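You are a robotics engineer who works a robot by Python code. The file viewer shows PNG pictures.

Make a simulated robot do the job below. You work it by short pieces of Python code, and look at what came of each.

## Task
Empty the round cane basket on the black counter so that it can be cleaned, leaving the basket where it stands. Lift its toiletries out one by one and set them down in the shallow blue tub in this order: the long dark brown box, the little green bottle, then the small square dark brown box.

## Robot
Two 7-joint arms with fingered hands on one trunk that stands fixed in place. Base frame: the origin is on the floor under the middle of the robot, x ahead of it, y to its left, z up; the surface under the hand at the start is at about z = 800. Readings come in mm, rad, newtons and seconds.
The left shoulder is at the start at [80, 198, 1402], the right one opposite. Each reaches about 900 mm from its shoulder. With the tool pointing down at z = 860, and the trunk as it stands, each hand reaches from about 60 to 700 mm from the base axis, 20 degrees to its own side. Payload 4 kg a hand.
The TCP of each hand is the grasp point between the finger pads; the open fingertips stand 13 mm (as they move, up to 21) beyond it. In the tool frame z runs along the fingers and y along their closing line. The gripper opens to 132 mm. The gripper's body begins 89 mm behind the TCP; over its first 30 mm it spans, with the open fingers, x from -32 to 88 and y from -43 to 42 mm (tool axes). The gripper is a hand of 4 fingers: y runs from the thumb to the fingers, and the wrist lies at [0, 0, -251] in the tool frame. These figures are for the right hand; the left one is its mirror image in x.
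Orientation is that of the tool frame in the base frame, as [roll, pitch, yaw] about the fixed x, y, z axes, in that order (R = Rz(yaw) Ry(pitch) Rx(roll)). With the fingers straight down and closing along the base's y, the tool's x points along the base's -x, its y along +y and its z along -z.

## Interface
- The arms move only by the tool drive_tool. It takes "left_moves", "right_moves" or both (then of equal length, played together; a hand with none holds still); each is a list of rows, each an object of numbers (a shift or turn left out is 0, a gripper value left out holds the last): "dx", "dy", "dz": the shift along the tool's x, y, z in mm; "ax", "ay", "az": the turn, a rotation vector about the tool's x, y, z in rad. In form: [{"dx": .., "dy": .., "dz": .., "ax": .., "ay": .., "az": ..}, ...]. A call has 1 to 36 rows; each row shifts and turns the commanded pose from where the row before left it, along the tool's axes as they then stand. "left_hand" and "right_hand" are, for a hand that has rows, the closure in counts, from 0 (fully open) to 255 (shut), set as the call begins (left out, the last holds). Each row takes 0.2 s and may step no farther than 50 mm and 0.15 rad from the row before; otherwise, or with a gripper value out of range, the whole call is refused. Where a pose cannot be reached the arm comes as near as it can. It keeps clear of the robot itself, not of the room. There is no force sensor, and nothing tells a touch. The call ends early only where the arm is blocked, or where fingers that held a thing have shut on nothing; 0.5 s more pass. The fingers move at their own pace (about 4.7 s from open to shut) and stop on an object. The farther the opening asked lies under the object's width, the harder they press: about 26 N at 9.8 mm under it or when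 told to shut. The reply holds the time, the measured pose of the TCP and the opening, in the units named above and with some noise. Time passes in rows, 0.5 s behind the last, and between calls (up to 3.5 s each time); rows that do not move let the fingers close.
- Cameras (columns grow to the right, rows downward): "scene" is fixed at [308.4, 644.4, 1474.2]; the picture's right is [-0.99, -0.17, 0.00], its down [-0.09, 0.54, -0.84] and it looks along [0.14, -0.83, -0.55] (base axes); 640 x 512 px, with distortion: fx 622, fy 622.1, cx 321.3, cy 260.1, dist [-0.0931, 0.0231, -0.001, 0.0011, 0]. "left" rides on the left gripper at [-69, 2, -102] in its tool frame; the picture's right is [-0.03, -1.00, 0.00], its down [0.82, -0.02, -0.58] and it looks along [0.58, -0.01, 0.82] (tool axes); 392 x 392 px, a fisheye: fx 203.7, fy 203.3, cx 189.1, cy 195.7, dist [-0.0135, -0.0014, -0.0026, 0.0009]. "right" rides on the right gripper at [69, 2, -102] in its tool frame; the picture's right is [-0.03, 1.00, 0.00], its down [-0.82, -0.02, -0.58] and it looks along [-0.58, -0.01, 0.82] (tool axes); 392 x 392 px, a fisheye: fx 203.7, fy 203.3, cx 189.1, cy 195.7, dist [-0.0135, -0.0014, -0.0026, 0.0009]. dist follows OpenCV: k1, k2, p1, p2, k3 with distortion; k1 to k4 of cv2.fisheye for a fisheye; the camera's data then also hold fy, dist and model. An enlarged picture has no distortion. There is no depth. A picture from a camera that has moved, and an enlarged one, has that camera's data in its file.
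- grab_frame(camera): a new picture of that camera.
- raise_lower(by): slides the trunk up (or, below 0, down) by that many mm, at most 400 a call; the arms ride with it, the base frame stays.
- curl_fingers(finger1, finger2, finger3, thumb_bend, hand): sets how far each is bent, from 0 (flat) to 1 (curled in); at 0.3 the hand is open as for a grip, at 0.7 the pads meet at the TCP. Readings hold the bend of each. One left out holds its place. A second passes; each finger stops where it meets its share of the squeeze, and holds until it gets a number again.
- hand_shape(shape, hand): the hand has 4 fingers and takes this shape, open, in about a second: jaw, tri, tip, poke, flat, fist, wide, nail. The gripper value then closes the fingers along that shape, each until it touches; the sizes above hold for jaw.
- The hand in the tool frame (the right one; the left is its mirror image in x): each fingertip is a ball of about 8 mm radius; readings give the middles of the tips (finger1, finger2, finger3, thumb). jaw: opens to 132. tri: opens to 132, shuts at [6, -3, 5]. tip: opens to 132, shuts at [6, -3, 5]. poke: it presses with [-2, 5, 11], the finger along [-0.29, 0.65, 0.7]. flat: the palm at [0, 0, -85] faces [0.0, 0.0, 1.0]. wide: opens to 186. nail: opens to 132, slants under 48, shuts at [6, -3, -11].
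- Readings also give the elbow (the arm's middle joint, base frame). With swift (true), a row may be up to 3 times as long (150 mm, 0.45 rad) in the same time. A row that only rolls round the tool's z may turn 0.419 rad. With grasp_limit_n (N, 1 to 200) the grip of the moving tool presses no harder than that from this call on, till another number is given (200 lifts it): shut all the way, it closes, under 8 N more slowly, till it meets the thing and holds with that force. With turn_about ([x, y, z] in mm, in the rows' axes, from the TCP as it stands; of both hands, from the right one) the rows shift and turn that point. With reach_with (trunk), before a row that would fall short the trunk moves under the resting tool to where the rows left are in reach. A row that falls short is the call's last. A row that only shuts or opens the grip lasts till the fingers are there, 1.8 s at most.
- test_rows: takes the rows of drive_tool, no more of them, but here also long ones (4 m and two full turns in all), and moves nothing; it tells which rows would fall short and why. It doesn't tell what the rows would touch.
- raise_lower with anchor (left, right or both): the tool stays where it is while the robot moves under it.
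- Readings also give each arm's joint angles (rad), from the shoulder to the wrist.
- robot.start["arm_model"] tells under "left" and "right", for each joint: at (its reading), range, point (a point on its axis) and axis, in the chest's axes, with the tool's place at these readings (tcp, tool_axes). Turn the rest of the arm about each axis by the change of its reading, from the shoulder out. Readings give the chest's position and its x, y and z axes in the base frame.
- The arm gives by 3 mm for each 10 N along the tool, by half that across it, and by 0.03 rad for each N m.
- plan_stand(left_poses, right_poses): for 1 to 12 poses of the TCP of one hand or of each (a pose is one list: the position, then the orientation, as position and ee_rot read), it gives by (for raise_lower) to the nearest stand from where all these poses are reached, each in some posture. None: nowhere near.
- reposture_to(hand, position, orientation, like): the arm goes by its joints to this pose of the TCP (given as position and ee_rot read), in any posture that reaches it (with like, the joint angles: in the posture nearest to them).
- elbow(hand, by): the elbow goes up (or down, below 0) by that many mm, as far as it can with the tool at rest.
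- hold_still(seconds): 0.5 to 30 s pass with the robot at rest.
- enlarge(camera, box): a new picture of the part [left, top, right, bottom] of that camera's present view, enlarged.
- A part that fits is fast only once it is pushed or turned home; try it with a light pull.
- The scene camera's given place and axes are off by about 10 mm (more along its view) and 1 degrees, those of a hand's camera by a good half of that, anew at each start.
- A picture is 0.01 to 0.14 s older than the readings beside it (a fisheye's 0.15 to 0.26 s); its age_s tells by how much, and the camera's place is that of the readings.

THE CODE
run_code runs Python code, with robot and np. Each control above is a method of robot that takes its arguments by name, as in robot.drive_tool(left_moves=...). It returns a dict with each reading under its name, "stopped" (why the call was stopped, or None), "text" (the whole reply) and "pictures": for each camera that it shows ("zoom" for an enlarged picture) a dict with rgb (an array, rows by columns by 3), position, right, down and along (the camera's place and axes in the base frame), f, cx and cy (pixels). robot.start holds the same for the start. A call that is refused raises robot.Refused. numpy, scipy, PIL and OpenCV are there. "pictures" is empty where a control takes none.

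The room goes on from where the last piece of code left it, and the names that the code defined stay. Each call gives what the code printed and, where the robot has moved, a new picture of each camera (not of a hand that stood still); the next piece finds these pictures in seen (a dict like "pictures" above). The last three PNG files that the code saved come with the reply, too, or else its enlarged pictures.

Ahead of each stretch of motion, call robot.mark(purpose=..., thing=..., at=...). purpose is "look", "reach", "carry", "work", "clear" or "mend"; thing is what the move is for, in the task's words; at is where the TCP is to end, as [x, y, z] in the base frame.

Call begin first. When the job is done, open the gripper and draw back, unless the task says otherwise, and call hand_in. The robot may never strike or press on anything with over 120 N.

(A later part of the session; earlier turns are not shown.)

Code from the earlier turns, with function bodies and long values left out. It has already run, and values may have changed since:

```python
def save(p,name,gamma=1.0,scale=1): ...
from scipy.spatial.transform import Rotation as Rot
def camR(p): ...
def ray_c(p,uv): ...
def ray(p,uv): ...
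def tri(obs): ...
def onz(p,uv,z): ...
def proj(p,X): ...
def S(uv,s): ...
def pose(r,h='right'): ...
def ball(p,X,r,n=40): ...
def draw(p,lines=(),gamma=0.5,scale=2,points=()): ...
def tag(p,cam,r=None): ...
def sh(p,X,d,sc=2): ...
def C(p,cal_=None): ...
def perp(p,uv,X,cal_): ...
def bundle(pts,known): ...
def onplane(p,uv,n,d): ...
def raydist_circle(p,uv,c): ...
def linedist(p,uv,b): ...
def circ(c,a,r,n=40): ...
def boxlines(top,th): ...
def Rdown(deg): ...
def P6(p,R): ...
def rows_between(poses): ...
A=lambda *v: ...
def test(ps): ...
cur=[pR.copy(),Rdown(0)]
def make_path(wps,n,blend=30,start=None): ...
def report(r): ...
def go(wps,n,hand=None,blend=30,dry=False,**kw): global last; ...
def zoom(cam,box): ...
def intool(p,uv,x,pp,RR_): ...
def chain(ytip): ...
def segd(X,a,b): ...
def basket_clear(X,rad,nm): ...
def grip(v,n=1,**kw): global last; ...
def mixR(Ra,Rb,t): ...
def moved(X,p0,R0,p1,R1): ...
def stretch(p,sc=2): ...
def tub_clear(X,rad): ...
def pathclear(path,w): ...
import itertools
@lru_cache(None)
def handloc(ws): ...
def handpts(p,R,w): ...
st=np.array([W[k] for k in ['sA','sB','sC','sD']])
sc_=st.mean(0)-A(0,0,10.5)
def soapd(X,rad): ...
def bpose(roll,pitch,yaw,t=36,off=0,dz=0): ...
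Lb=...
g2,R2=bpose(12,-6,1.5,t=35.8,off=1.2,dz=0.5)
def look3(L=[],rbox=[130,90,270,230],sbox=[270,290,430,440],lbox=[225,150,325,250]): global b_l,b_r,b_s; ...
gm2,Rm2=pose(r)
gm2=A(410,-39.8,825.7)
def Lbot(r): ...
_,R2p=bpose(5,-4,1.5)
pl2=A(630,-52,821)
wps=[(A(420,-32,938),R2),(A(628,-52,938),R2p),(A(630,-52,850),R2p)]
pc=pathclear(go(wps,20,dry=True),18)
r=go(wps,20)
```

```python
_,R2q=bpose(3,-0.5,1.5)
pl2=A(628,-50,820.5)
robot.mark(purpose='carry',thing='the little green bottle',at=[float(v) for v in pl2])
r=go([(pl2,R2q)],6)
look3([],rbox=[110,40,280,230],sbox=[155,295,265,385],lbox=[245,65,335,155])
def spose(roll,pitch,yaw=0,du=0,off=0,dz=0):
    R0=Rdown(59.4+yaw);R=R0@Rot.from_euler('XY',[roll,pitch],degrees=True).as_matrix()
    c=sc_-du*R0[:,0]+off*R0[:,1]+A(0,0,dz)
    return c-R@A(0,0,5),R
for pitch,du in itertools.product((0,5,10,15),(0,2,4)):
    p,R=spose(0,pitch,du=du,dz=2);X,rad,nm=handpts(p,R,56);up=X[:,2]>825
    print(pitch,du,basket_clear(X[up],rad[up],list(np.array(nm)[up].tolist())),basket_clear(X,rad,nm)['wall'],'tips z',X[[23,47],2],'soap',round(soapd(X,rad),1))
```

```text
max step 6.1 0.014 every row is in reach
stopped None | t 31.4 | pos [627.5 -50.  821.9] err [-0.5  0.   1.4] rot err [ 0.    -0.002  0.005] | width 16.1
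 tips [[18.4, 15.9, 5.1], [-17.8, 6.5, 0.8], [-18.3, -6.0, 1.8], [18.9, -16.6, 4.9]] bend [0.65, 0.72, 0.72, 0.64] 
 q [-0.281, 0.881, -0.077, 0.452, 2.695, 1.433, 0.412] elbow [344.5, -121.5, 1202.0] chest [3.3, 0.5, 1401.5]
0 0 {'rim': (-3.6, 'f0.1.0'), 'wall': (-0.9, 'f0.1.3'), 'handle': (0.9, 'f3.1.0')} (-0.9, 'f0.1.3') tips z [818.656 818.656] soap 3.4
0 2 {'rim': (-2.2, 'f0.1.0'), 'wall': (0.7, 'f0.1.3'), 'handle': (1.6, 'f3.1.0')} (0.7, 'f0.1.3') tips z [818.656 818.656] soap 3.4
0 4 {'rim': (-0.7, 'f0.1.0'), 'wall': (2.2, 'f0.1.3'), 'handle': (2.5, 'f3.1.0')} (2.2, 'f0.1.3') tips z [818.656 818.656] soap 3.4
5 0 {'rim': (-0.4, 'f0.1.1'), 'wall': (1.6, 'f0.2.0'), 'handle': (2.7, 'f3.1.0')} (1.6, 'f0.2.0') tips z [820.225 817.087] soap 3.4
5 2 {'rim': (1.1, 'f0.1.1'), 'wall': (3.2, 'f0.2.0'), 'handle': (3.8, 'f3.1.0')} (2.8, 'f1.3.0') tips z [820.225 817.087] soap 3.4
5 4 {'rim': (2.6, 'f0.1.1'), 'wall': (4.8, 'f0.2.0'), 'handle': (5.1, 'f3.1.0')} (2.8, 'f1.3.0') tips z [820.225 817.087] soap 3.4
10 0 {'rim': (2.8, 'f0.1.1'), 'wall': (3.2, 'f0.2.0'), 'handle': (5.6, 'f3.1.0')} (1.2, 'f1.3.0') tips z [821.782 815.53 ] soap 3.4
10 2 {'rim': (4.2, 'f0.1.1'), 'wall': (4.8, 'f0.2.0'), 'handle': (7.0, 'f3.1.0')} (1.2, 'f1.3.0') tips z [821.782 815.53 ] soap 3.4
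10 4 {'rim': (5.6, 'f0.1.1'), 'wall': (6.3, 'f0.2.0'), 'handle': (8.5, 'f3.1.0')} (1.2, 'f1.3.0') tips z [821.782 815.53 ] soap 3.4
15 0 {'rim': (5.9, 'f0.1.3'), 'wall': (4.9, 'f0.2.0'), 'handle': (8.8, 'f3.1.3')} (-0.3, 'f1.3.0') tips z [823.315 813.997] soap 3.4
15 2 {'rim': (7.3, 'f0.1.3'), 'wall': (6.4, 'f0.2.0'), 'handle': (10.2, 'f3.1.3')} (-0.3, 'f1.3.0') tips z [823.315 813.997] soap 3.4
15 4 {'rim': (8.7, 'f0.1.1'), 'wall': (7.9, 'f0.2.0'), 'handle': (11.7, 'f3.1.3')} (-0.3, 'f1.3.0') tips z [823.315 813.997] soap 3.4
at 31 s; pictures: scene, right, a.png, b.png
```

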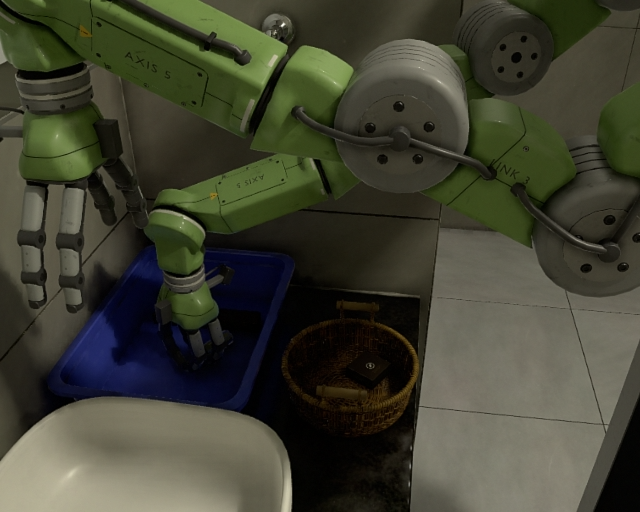

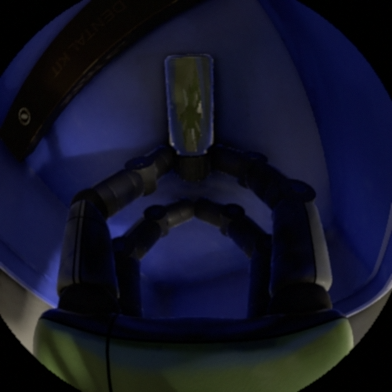

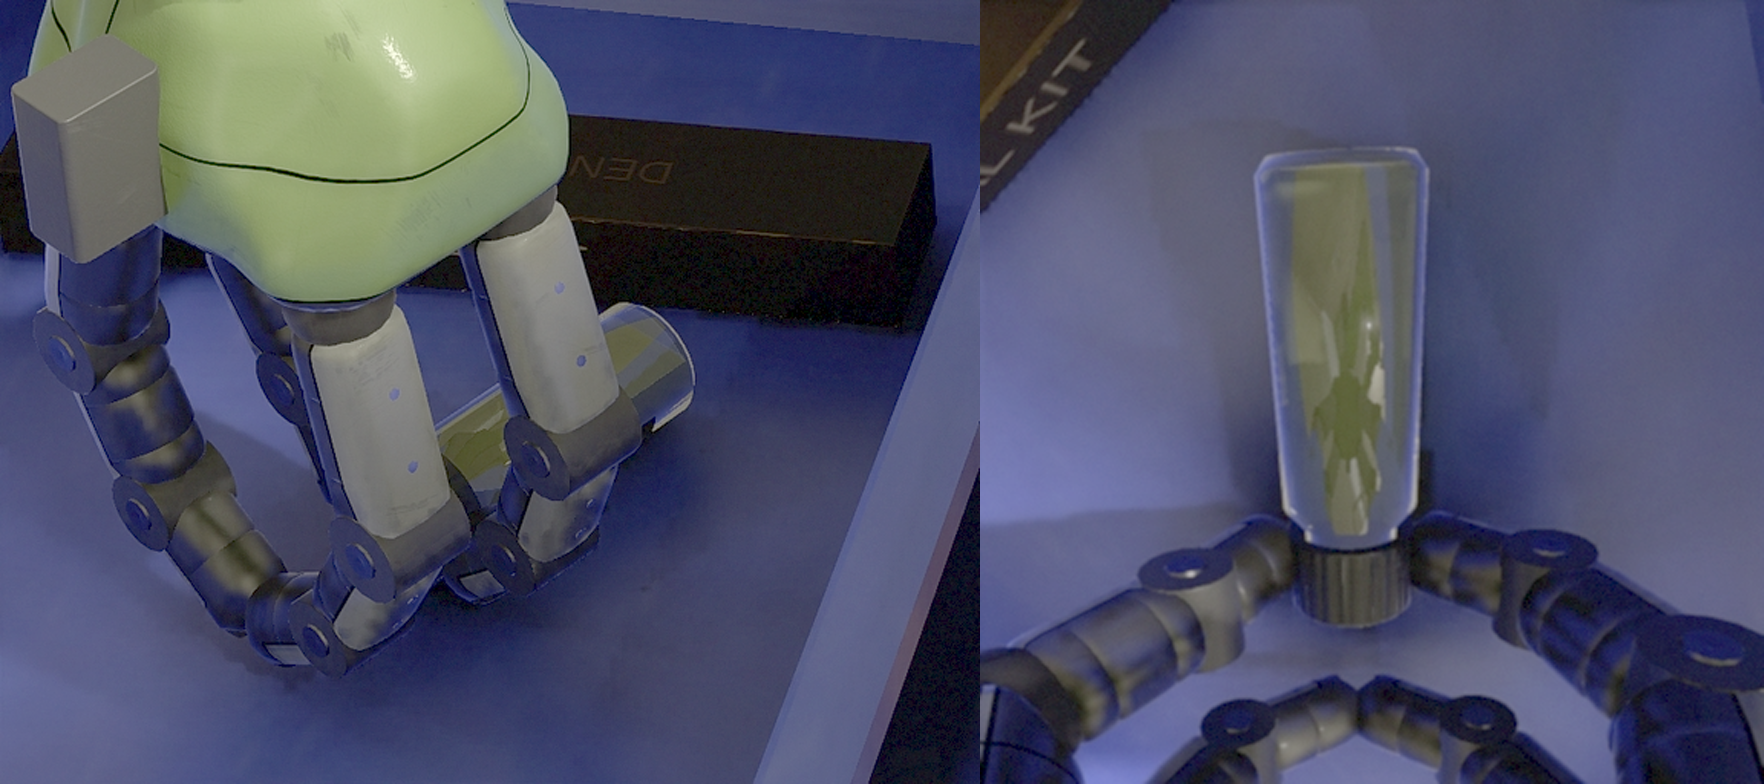

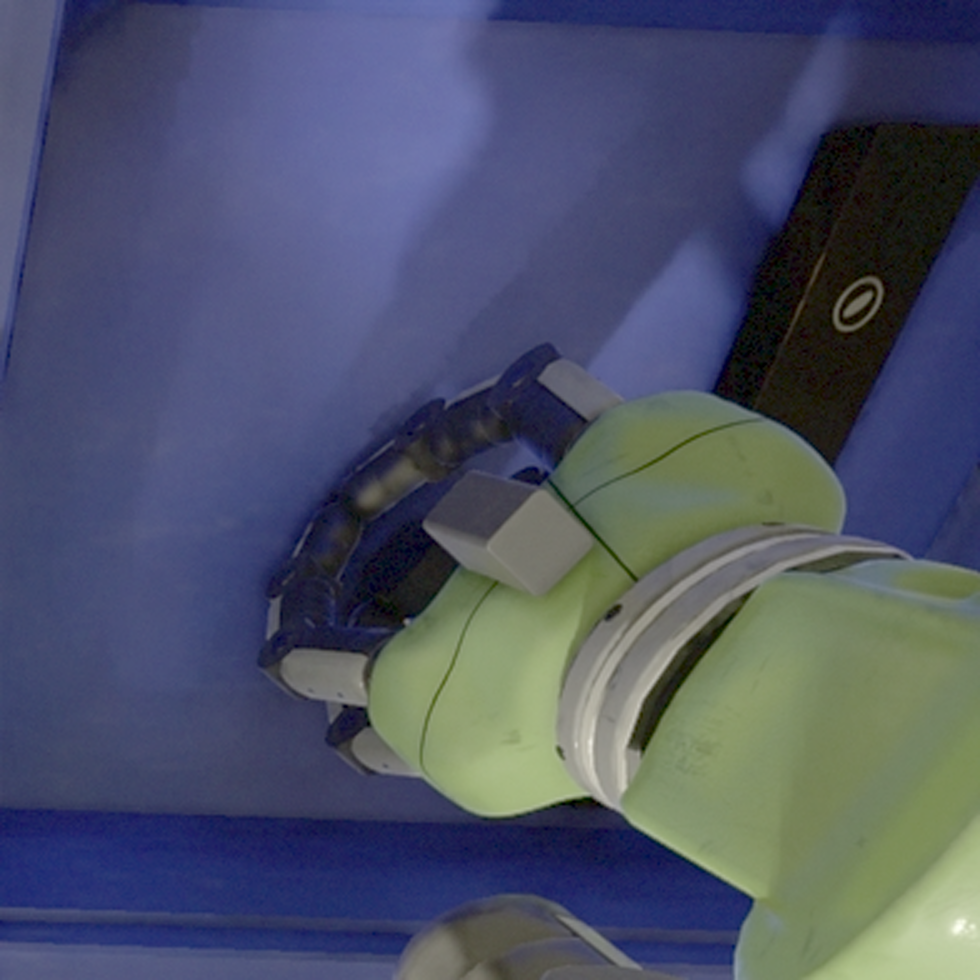

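```python
for pitch,roll,du in [(7,0,3),(8,0,3),(8,-1,3),(9,0,2.5)]:
    g3,R3=spose(roll,pitch,du=du,dz=2);X,rad,nm=handpts(g3,R3,59);up=X[:,2]>825
    print(pitch,roll,du,basket_clear(X[up],rad[up],list(np.array(nm)[up].tolist())))
    for c,y in [((572,-5),15),((570,-10),12),((575,-8),20)]:
        Rz_=Rot.from_euler('z',y-59.4,degrees=True).as_matrix();R3p=Rz_@R3;p3=A(*c,813.5)+Rz_@(g3-sc_)
        X,rad,nm=handpts(p3,R3p,62)
        print('  ',c,y,tub_clear(X,rad),(X[:,0]-rad)[X[:,2]<840].min().round(1),(segd(X,(588,-116,816),(622,-59,816))-rad-12).min().round(1),robot.test_rows(right_moves=rows_between([tuple(cur),(A(620,-50,925),R2q),(g3-100*R3[:,2],R3),(g3,R3),(g3-110*R3[:,2],R3),(p3+A(0,0,110),R3p),(p3,R3p)]))['text'].split('\n')[0][:110])
```

```text
7 0 3 {'rim': (2.6, 'f0.1.1'), 'wall': (3.9, 'f0.2.0'), 'handle': (5.3, 'f3.1.0')}
   (572, -5) 15 24.4 538.1 3.4 every row is in reach
   (570, -10) 12 25.2 538.5 3.2 every row is in reach
   (575, -8) 20 23.0 537.2 -0.1 every row is in reach
8 0 3 {'rim': (3.3, 'f0.1.1'), 'wall': (4.2, 'f0.2.0'), 'handle': (6.0, 'f3.1.0')}
   (572, -5) 15 25.3 538.5 3.1 right hand would fall short: row 6 (row 6: the arm is stretched; short by 10.0 mm and 0.0 rad; the last pose i
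   (570, -10) 12 26.1 538.9 3.0 right hand would fall short: row 6 (row 6: the arm is stretched; short by 5.0 mm and 0.0 rad; the last pose is
   (575, -8) 20 23.8 537.6 -0.3 right hand would fall short: row 6 (row 6: the arm is stretched; short by 13.0 mm and 0.0 rad; the last pose i
8 -1 3 {'rim': (2.6, 'f3.1.1'), 'wall': (3.9, 'f3.2.0'), 'handle': (5.3, 'f3.1.0')}
   (572, -5) 15 25.4 538.6 2.5 right hand would fall short: row 6 (row 6: the arm is stretched; short by 11.0 mm and 0.0 rad; the last pose i
   (570, -10) 12 26.1 539.0 2.4 every row is in reach
   (575, -8) 20 24.0 537.7 -0.9 right hand would fall short: row 6 (row 6: the arm is stretched; short by 13.0 mm and 0.0 rad; the last pose i
9 0 2.5 {'rim': (3.5, 'f0.1.1'), 'wall': (4.2, 'f0.2.0'), 'handle': (6.3, 'f3.1.0')}
   (572, -5) 15 25.7 538.3 3.1 right hand would fall short: row 6 (row 6: the arm is stretched; short by 19.0 mm and 0.0 rad; the last pose i
   (570, -10) 12 26.5 538.8 3.0 right hand would fall short: row 6 (row 6: the arm is stretched; short by 11.0 mm and 0.0 rad; the last pose i
   (575, -8) 20 24.2 537.4 -0.5 right hand would fall short: row 6 (row 6: the arm is stretched; short by 20.0 mm and 0.0 rad; the last pose i
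at 31 s; pictures: scene
```

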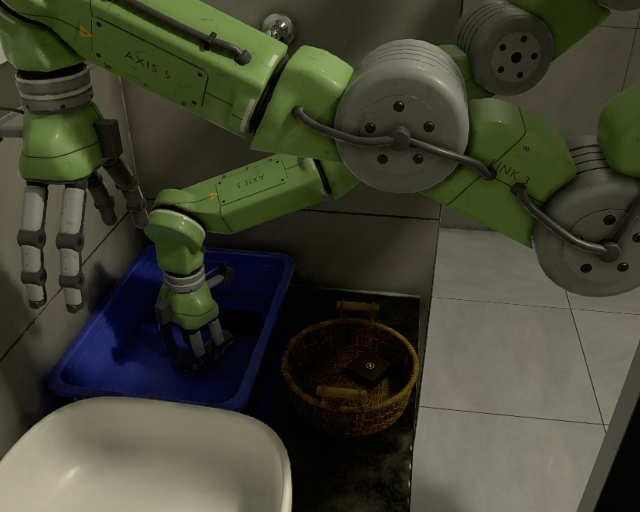

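```python
g3,R3=spose(0,8,du=3,dz=2)
pre3=g3-48*R3[:,2]+A(2,3,0)
wps=[(A(624,-50,935),R2q),(A(pre3[0]+12,pre3[1]+12,935),R3),(pre3,R3)]
path=go(wps,19,dry=True);pc=pathclear(path,59);print(pc,pathclear(make_path([(g3,R3)],8,start=(pre3,R3)),59))
if min(v[0] for v in pc.values())>6:
    robot.mark(purpose='clear',thing='the little green bottle',at=[624.,-50.,935.])
    r=grip(175)
    robot.mark(purpose='reach',thing='the small square dark brown box',at=[float(v) for v in g3])
    r=go(wps,19,hand=141)
    if r['stopped']: cur[0],cur[1]=pose(r)
    look3(Lb[4:],rbox=[110,50,280,220])
```

```text
max step 28.7 0.018 every row is in reach
{'rim': (17.5, 'f3.2.6'), 'wall': (21.2, 'f3.2.9'), 'handle': (12.1, 'f3.1.7'), 'tub': (33.4, '')} {'rim': (3.3, 'f0.1.1'), 'wall': (1.9, 'f1.3.0'), 'handle': (6.0, 'f3.1.0'), 'tub': (71.2, '')}
stopped None | t 33.8 | pos [626.1 -50.1 821.7] err [-1.9 -0.1  1.2] rot err [0.002 0.002 0.006] | width 40.4
 tips [[17.5, 28.2, 5.2], [-18.4, 27.7, 5.0], [-18.4, -28.0, 5.1], [19.1, -29.1, 5.5]] bend [0.58, 0.58, 0.58, 0.58] 
 q [-0.279, 0.85, -0.058, 0.478, 2.69, 1.454, 0.401] elbow [340.0, -124.6, 1198.2] chest [3.5, 0.4, 1401.5]
max step 28.7 0.018 every row is in reach
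stopped None | t 38.6 | pos [358.1 -56.9 871.5] err [0.958 0.508 0.36 ] rot err [-0.003 -0.001  0.005] | width 58.0
 tips [[17.9, 37.1, 4.4], [-18.4, 37.1, 4.7], [-17.9, -37.2, 4.9], [19.1, -37.2, 6.2]] bend [0.52, 0.52, 0.52, 0.53] 
 q [-0.531, -0.349, 0.688, 1.415, 2.161, 2.395, 0.136] elbow [107.7, -181.5, 1101.0] chest [3.1, 0.8, 1404.9]
at 39 s; pictures: scene, right, a.png, b.png
```

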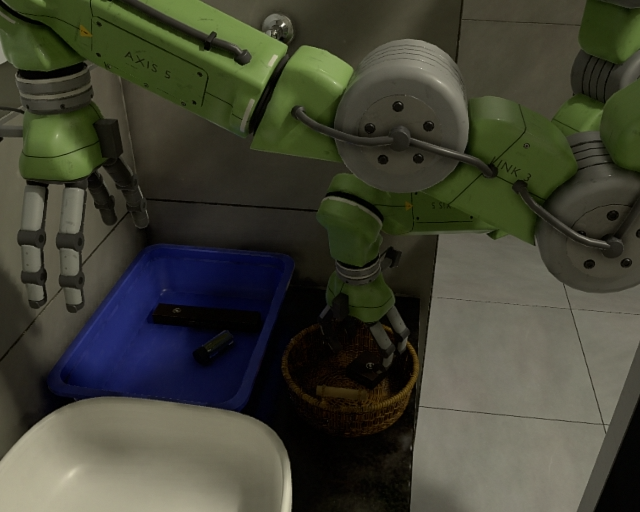

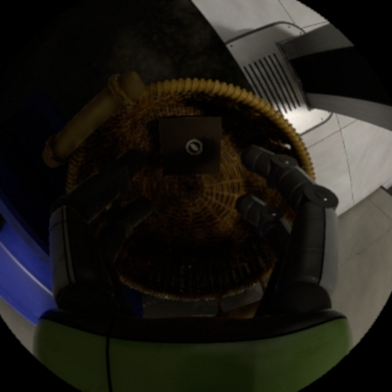

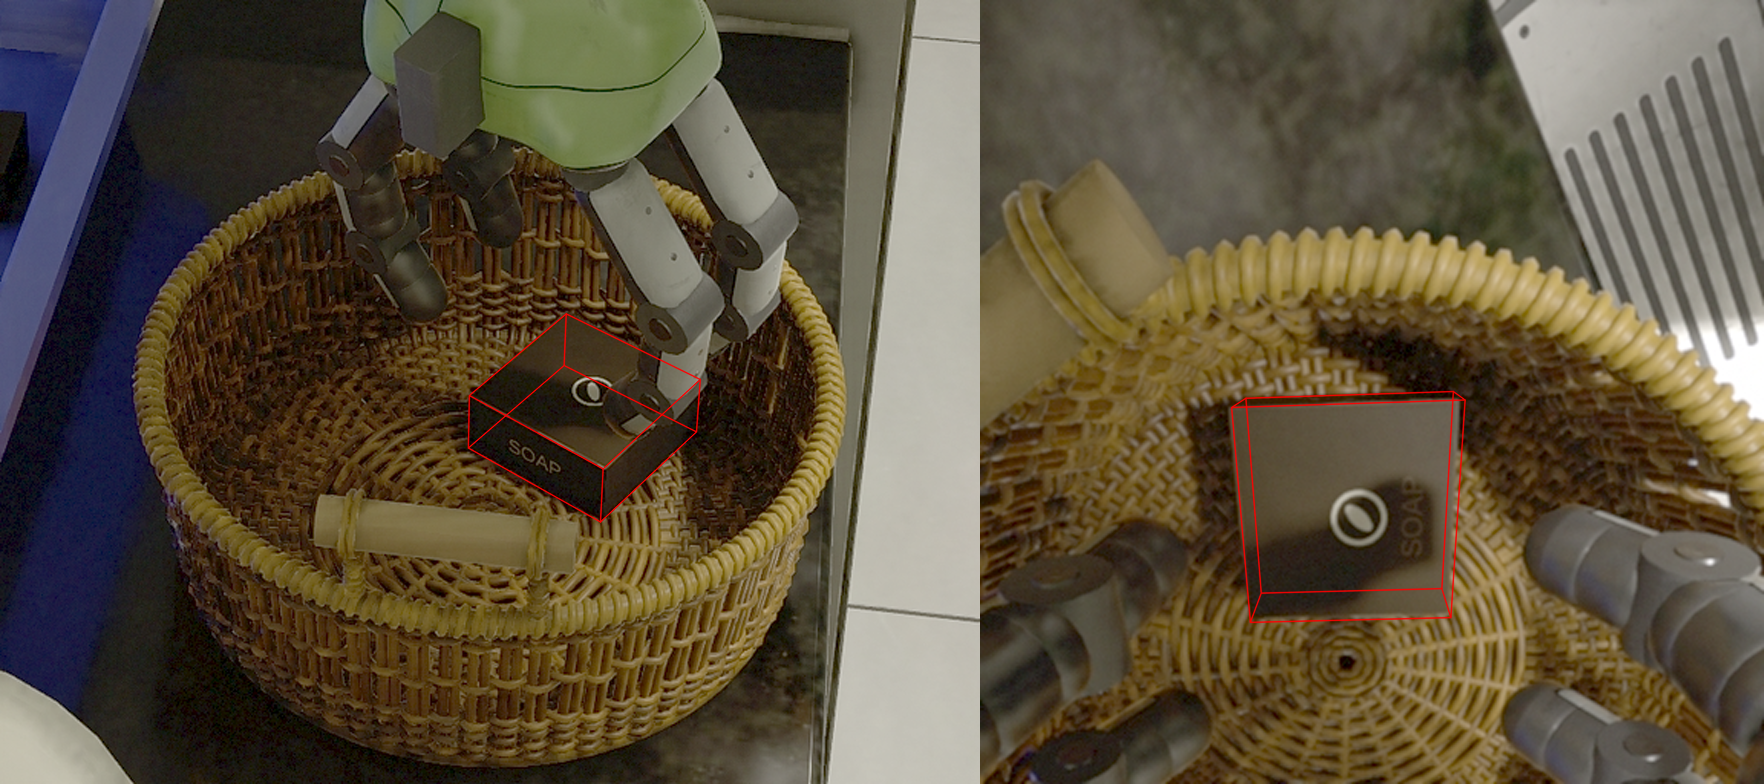

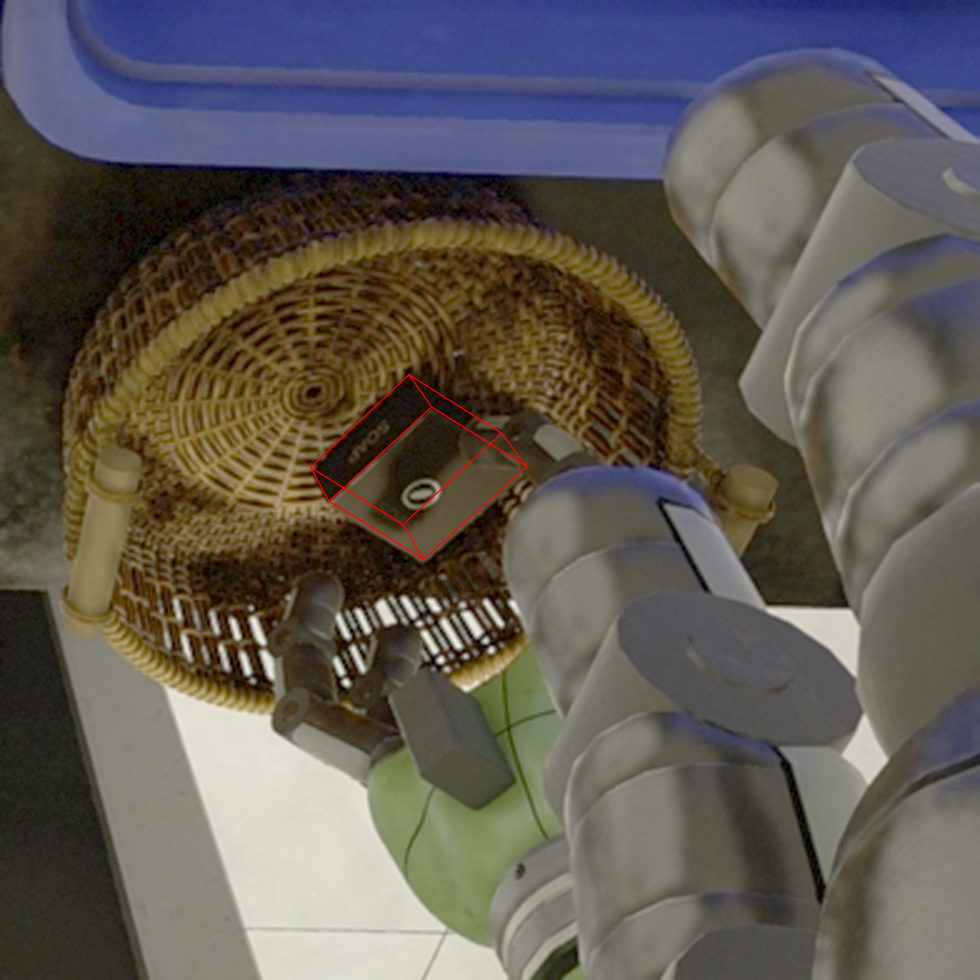

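```python
robot.mark(purpose='reach',thing='the small square dark brown box',at=[float(v) for v in g3])
r=go([(g3-A(0.4,0.3,0.9),R3)],7,hand=136)
print('off',R3.T@(pose(r)[0]-g3))
look3(Lb[4:],rbox=[105,90,285,260])
```

```text
max step 8.8 0.0 every row is in reach
stopped None | t 40.5 | pos [349.2 -66.5 822.5] err [-2.141 -0.042 -0.207] rot err [-0.003  0.001  0.001] | width 61.3
 tips [[18.5, 38.1, 5.0], [-18.0, 39.0, 5.3], [-18.0, -39.3, 5.3], [19.2, -38.7, 6.9]] bend [0.52, 0.52, 0.51, 0.52] 
 q [-0.515, -0.314, 0.539, 1.408, 2.302, 2.182, 0.272] elbow [99.2, -189.5, 1091.0] chest [3.1, 0.7, 1405.0]
off [1.418 2.013 1.318]
at 40 s; pictures: scene, right, a.png, b.png
```

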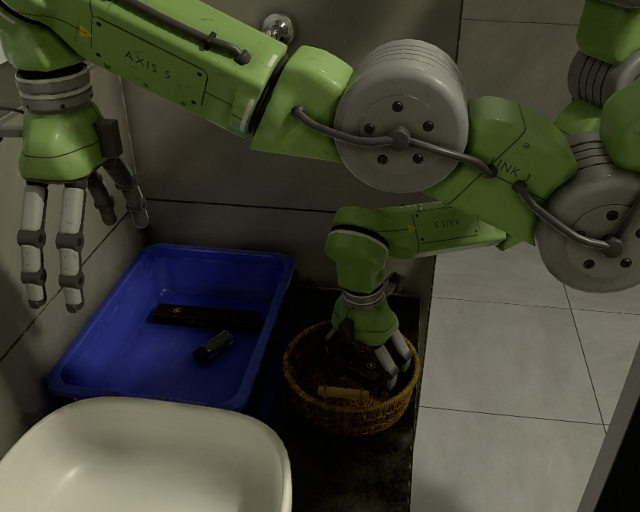

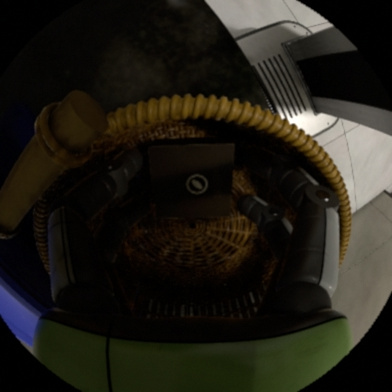

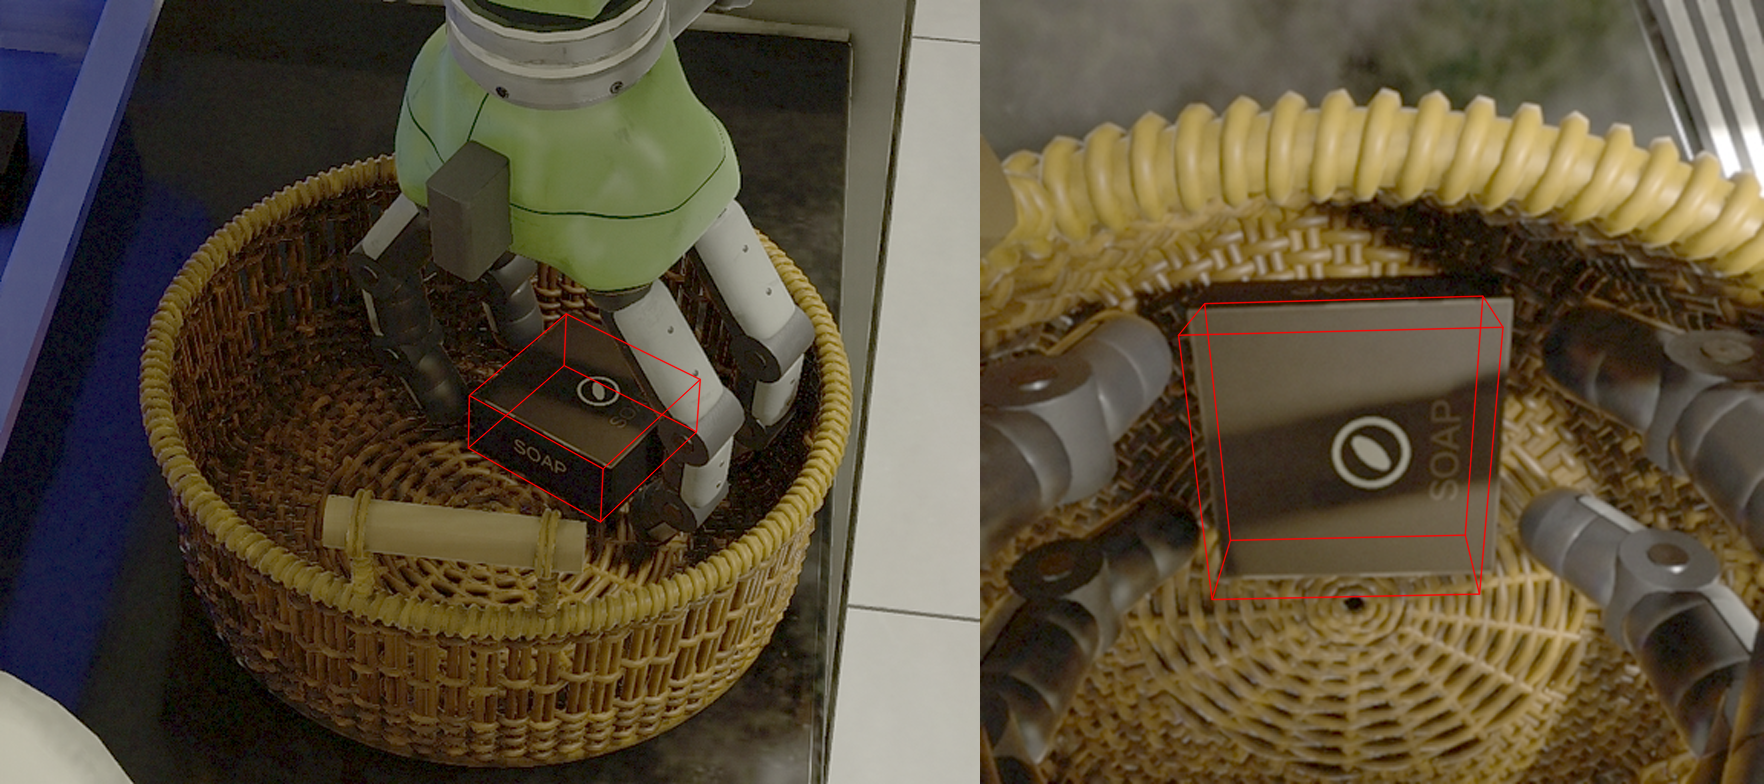

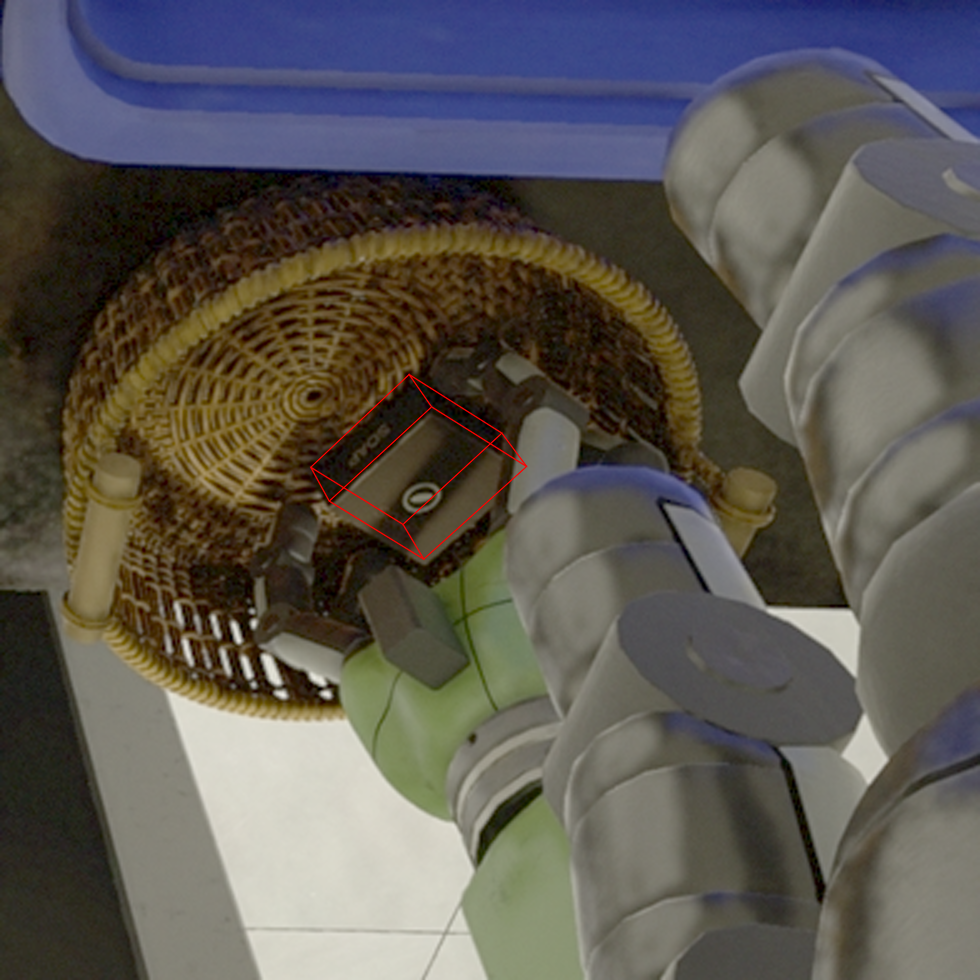

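```python
r=grip(255,grasp_limit_n=14)
look3(Lb[4:],rbox=[105,90,285,260])
```

```text
stopped None | t 41.9 | pos [349.2 -66.6 822.2] err [-2.141 -0.142 -0.507] rot err [-0.003 -0.     0.003] | width 44.2
 tips [[18.0, 31.4, 5.3], [-18.6, 29.6, 5.1], [-17.9, -30.3, 5.6], [19.4, -28.6, 5.2]] bend [0.56, 0.57, 0.57, 0.57] 
 q [-0.515, -0.314, 0.538, 1.408, 2.304, 2.18, 0.272] elbow [96.6, -186.7, 1090.2] chest [3.0, 0.8, 1404.9]
at 42 s; pictures: scene, right, a.png, b.png
```

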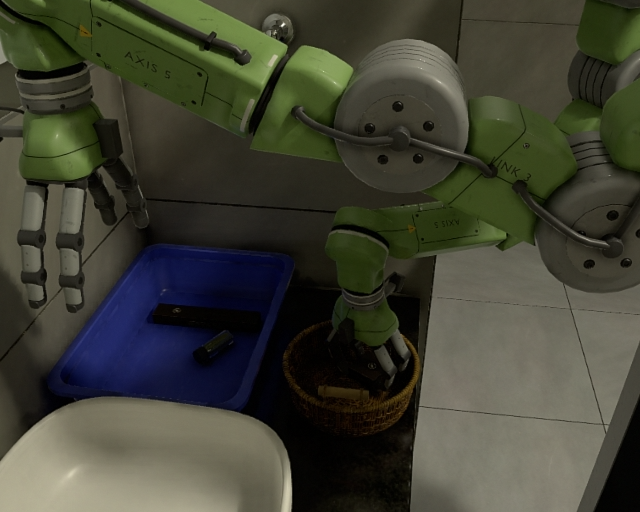

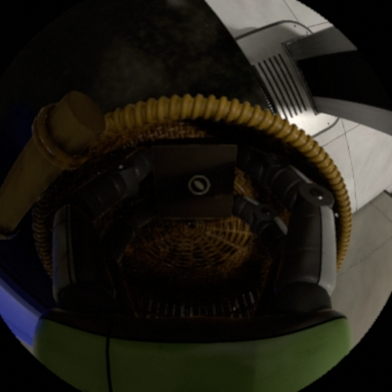

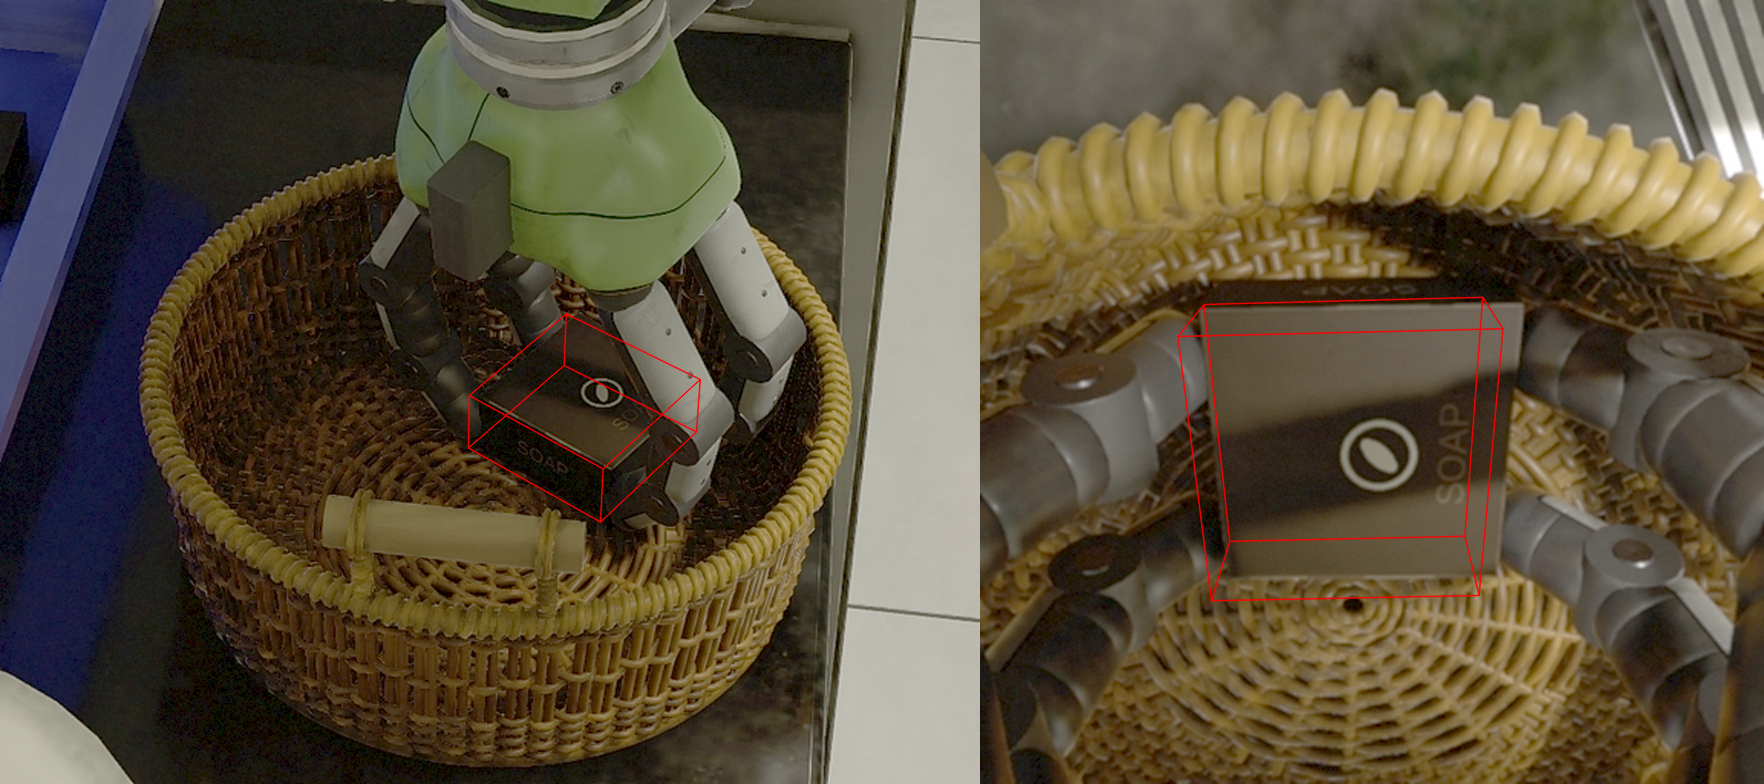

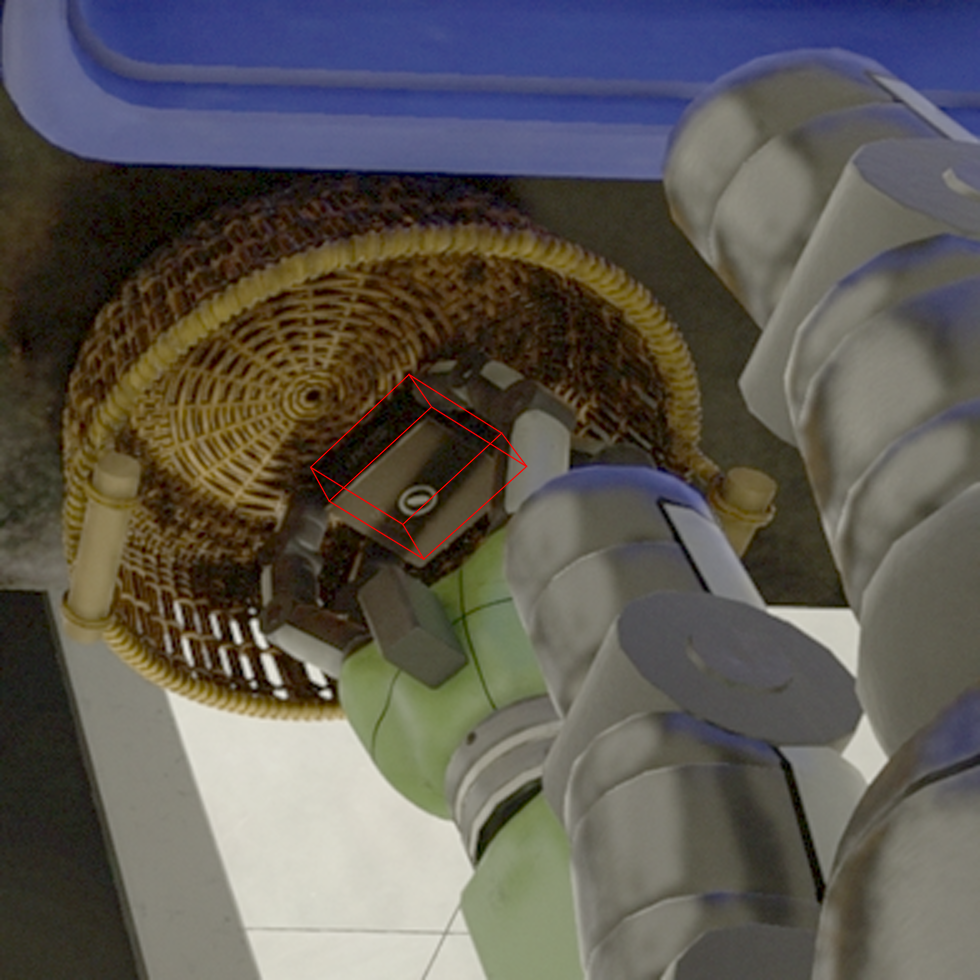

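```python
gm3,Rm3=pose(r)
st2=st+A(-3,0.5,0)
_,R3p=spose(0,6.5,yaw=5-59.4)
pl3=A(576,-3,819)
wps=[(cur[0]+A(10,14,60),R3),(A(385,-35,940),R3),(A(574,-3,935),R3p),(pl3+A(0,0,25),R3p)]
path=go(wps+[(pl3,R3p)],22,dry=True);pc=pathclear(path,46);print(pc)
X,rad,nm=handpts(pl3,R3p,62);print((X[:,0]-rad)[X[:,2]<840].min(),(segd(X,(588,-116,816),(622,-59,816))-rad-12).min())
if robot.test_rows(right_moves=rows_between(path))['text'].startswith('every'):
    robot.mark(purpose='carry',thing='the small square dark brown box',at=[float(v) for v in pl3])
    r=go(wps,22)
    if r['stopped']: cur[0],cur[1]=pose(r)
    print(moved(st2,gm3,Rm3,*pose(r)))
    look3(boxlines(moved(st2,gm3,Rm3,*pose(r)),21),rbox=[105,90,285,260],sbox=[160,310,280,410],lbox=[225,80,315,170])
```

```text
max step 27.7 0.1 every row is in reach
{'rim': (5.2, 'f0.1.1'), 'wall': (2.8, 'f1.3.0'), 'handle': (8.0, 'f3.1.0'), 'tub': (29.5, '')}
546.2208255596609 6.387595469685813
max step 27.3 0.096 every row is in reach
stopped None | t 47.1 | pos [574.7  -0.8 843.6] err [-1.3  2.2 -0.4] rot err [-0.003 -0.002  0.002] | width 44.2
 tips [[18.0, 31.4, 5.3], [-18.6, 29.6, 5.1], [-17.8, -28.4, 5.1], [19.4, -28.6, 5.2]] bend [0.56, 0.57, 0.57, 0.57] 
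 q [-0.367, 0.808, -0.059, 0.637, 2.606, 1.798, 1.283] elbow [325.6, -103.8, 1185.8] chest [4.7, 0.8, 1402.4]
[[593.582  26.078 849.145]
 [544.609  22.418 848.156]
 [549.298 -26.734 847.062]
 [597.99  -22.562 849.472]]
at 47 s; pictures: scene, right, a.png, b.png
```

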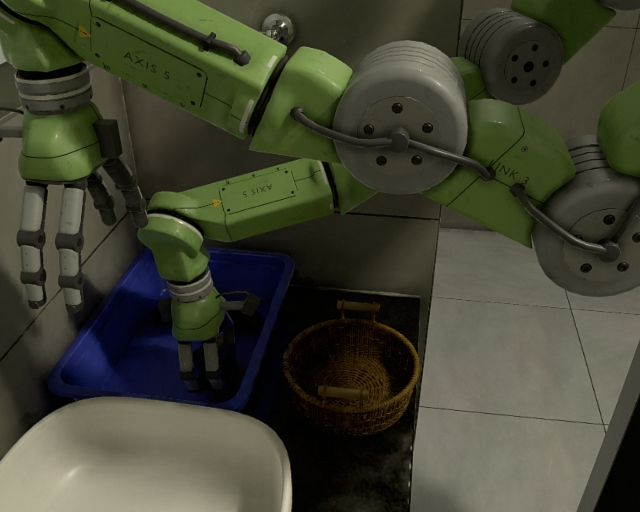

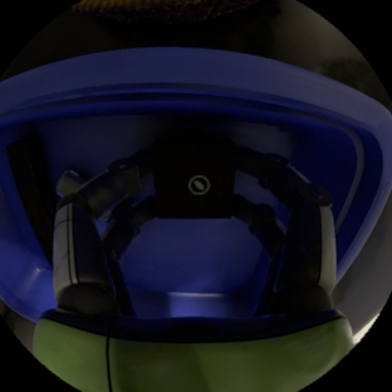

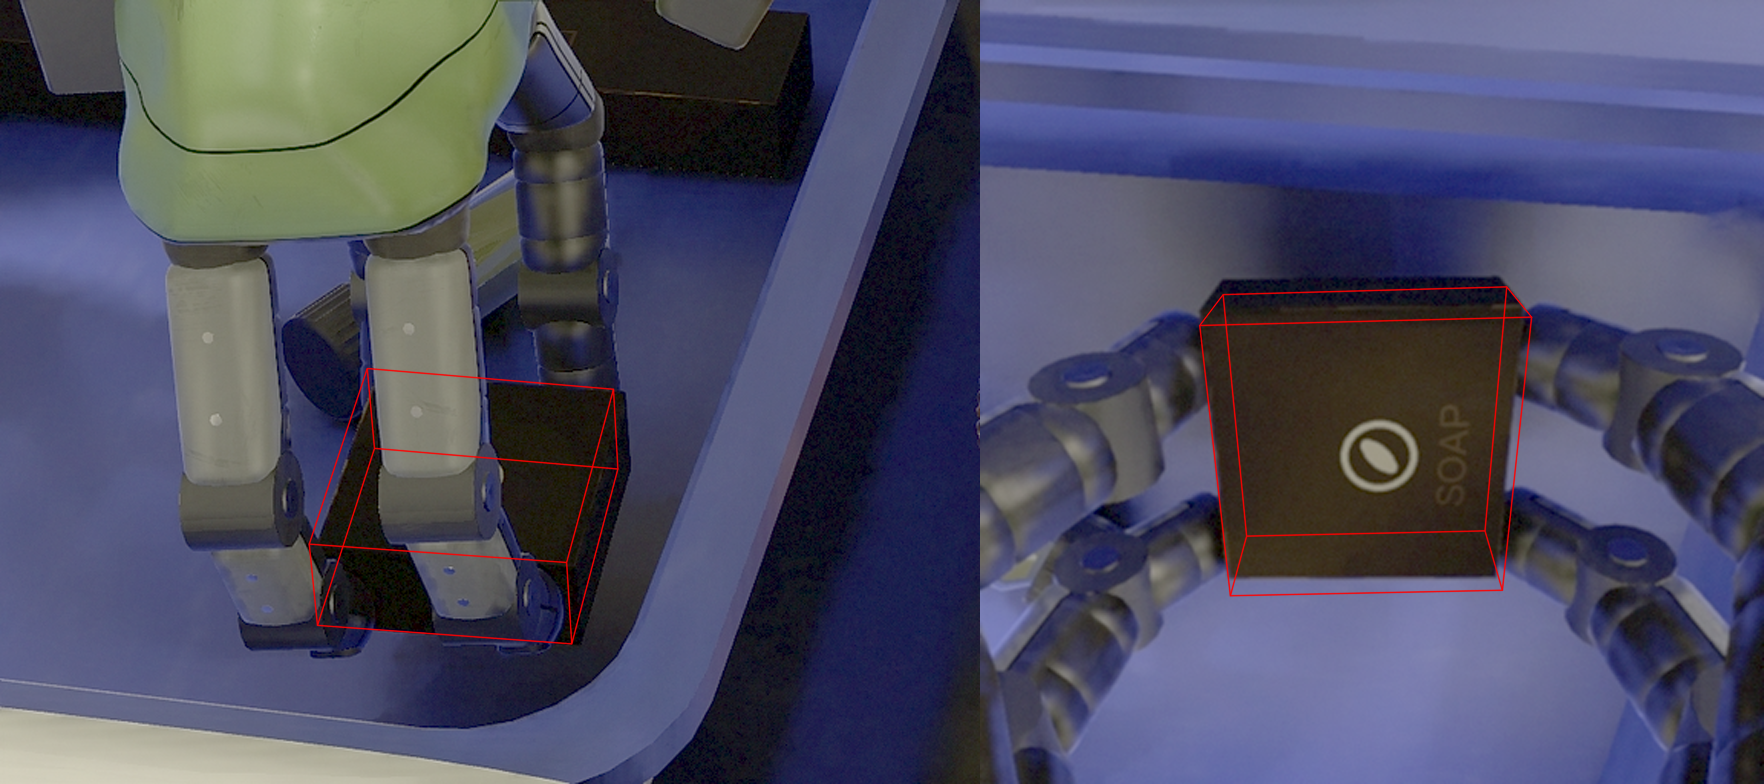

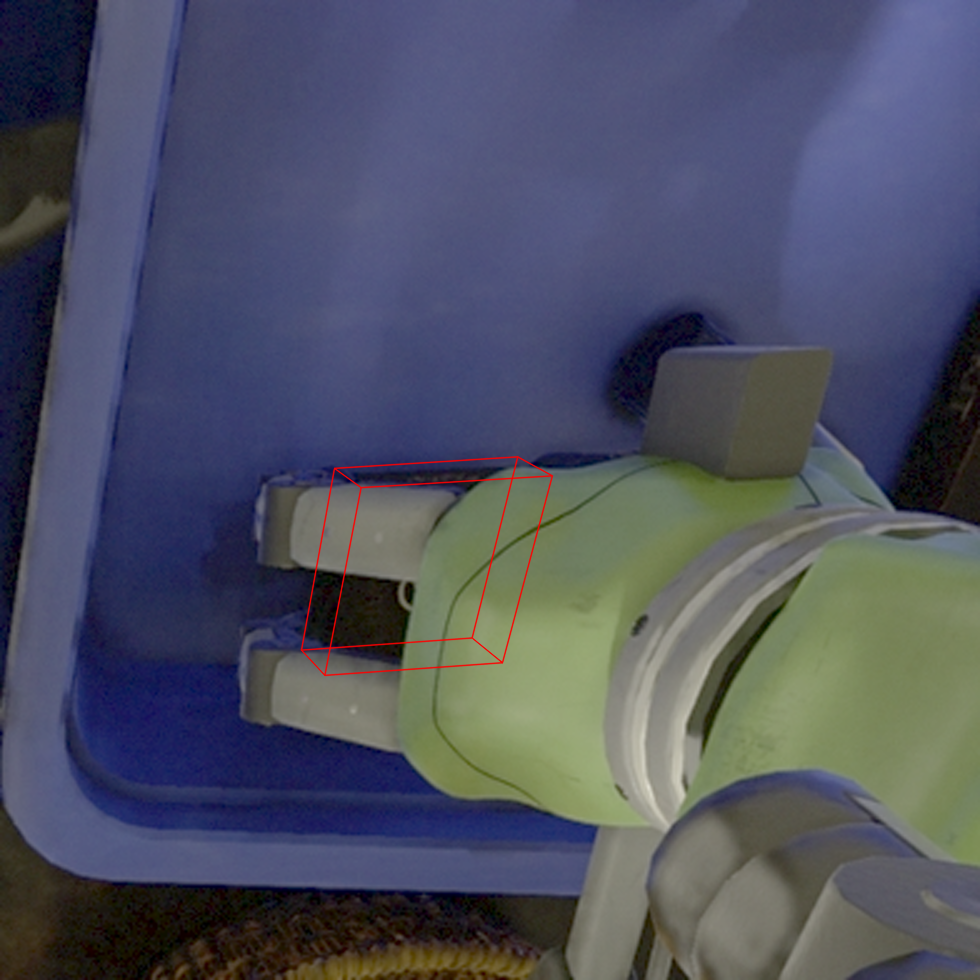

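```python
pl3=A(575,-2,819.2)
robot.mark(purpose='carry',thing='the small square dark brown box',at=[float(v) for v in pl3])
r=go([(pl3,R3p)],5)
print(moved(st2,gm3,Rm3,*pose(r)))
look3([],rbox=[60,90,285,260],sbox=[160,320,280,420],lbox=[225,80,315,170])
```

```text
max step 6.1 0.0 every row is in reach
stopped None | t 48.4 | pos [574.7  -1.9 819.9] err [-0.3  0.1  0.7] rot err [-0.004  0.     0.002] | width 44.0
 tips [[18.0, 31.4, 5.3], [-18.6, 29.6, 5.1], [-17.8, -28.4, 5.1], [19.4, -28.6, 5.2]] bend [0.57, 0.57, 0.57, 0.57] 
 q [-0.365, 1.038, -0.209, 0.318, 2.737, 1.489, 1.403] elbow [355.9, -91.8, 1232.4] chest [3.6, 1.0, 1402.1]
[[593.593  24.979 825.403]
 [544.618  21.319 824.511]
 [549.305 -27.834 823.417]
 [598.002 -23.661 825.729]]
at 48 s; pictures: scene, right, a.png, b.png
```

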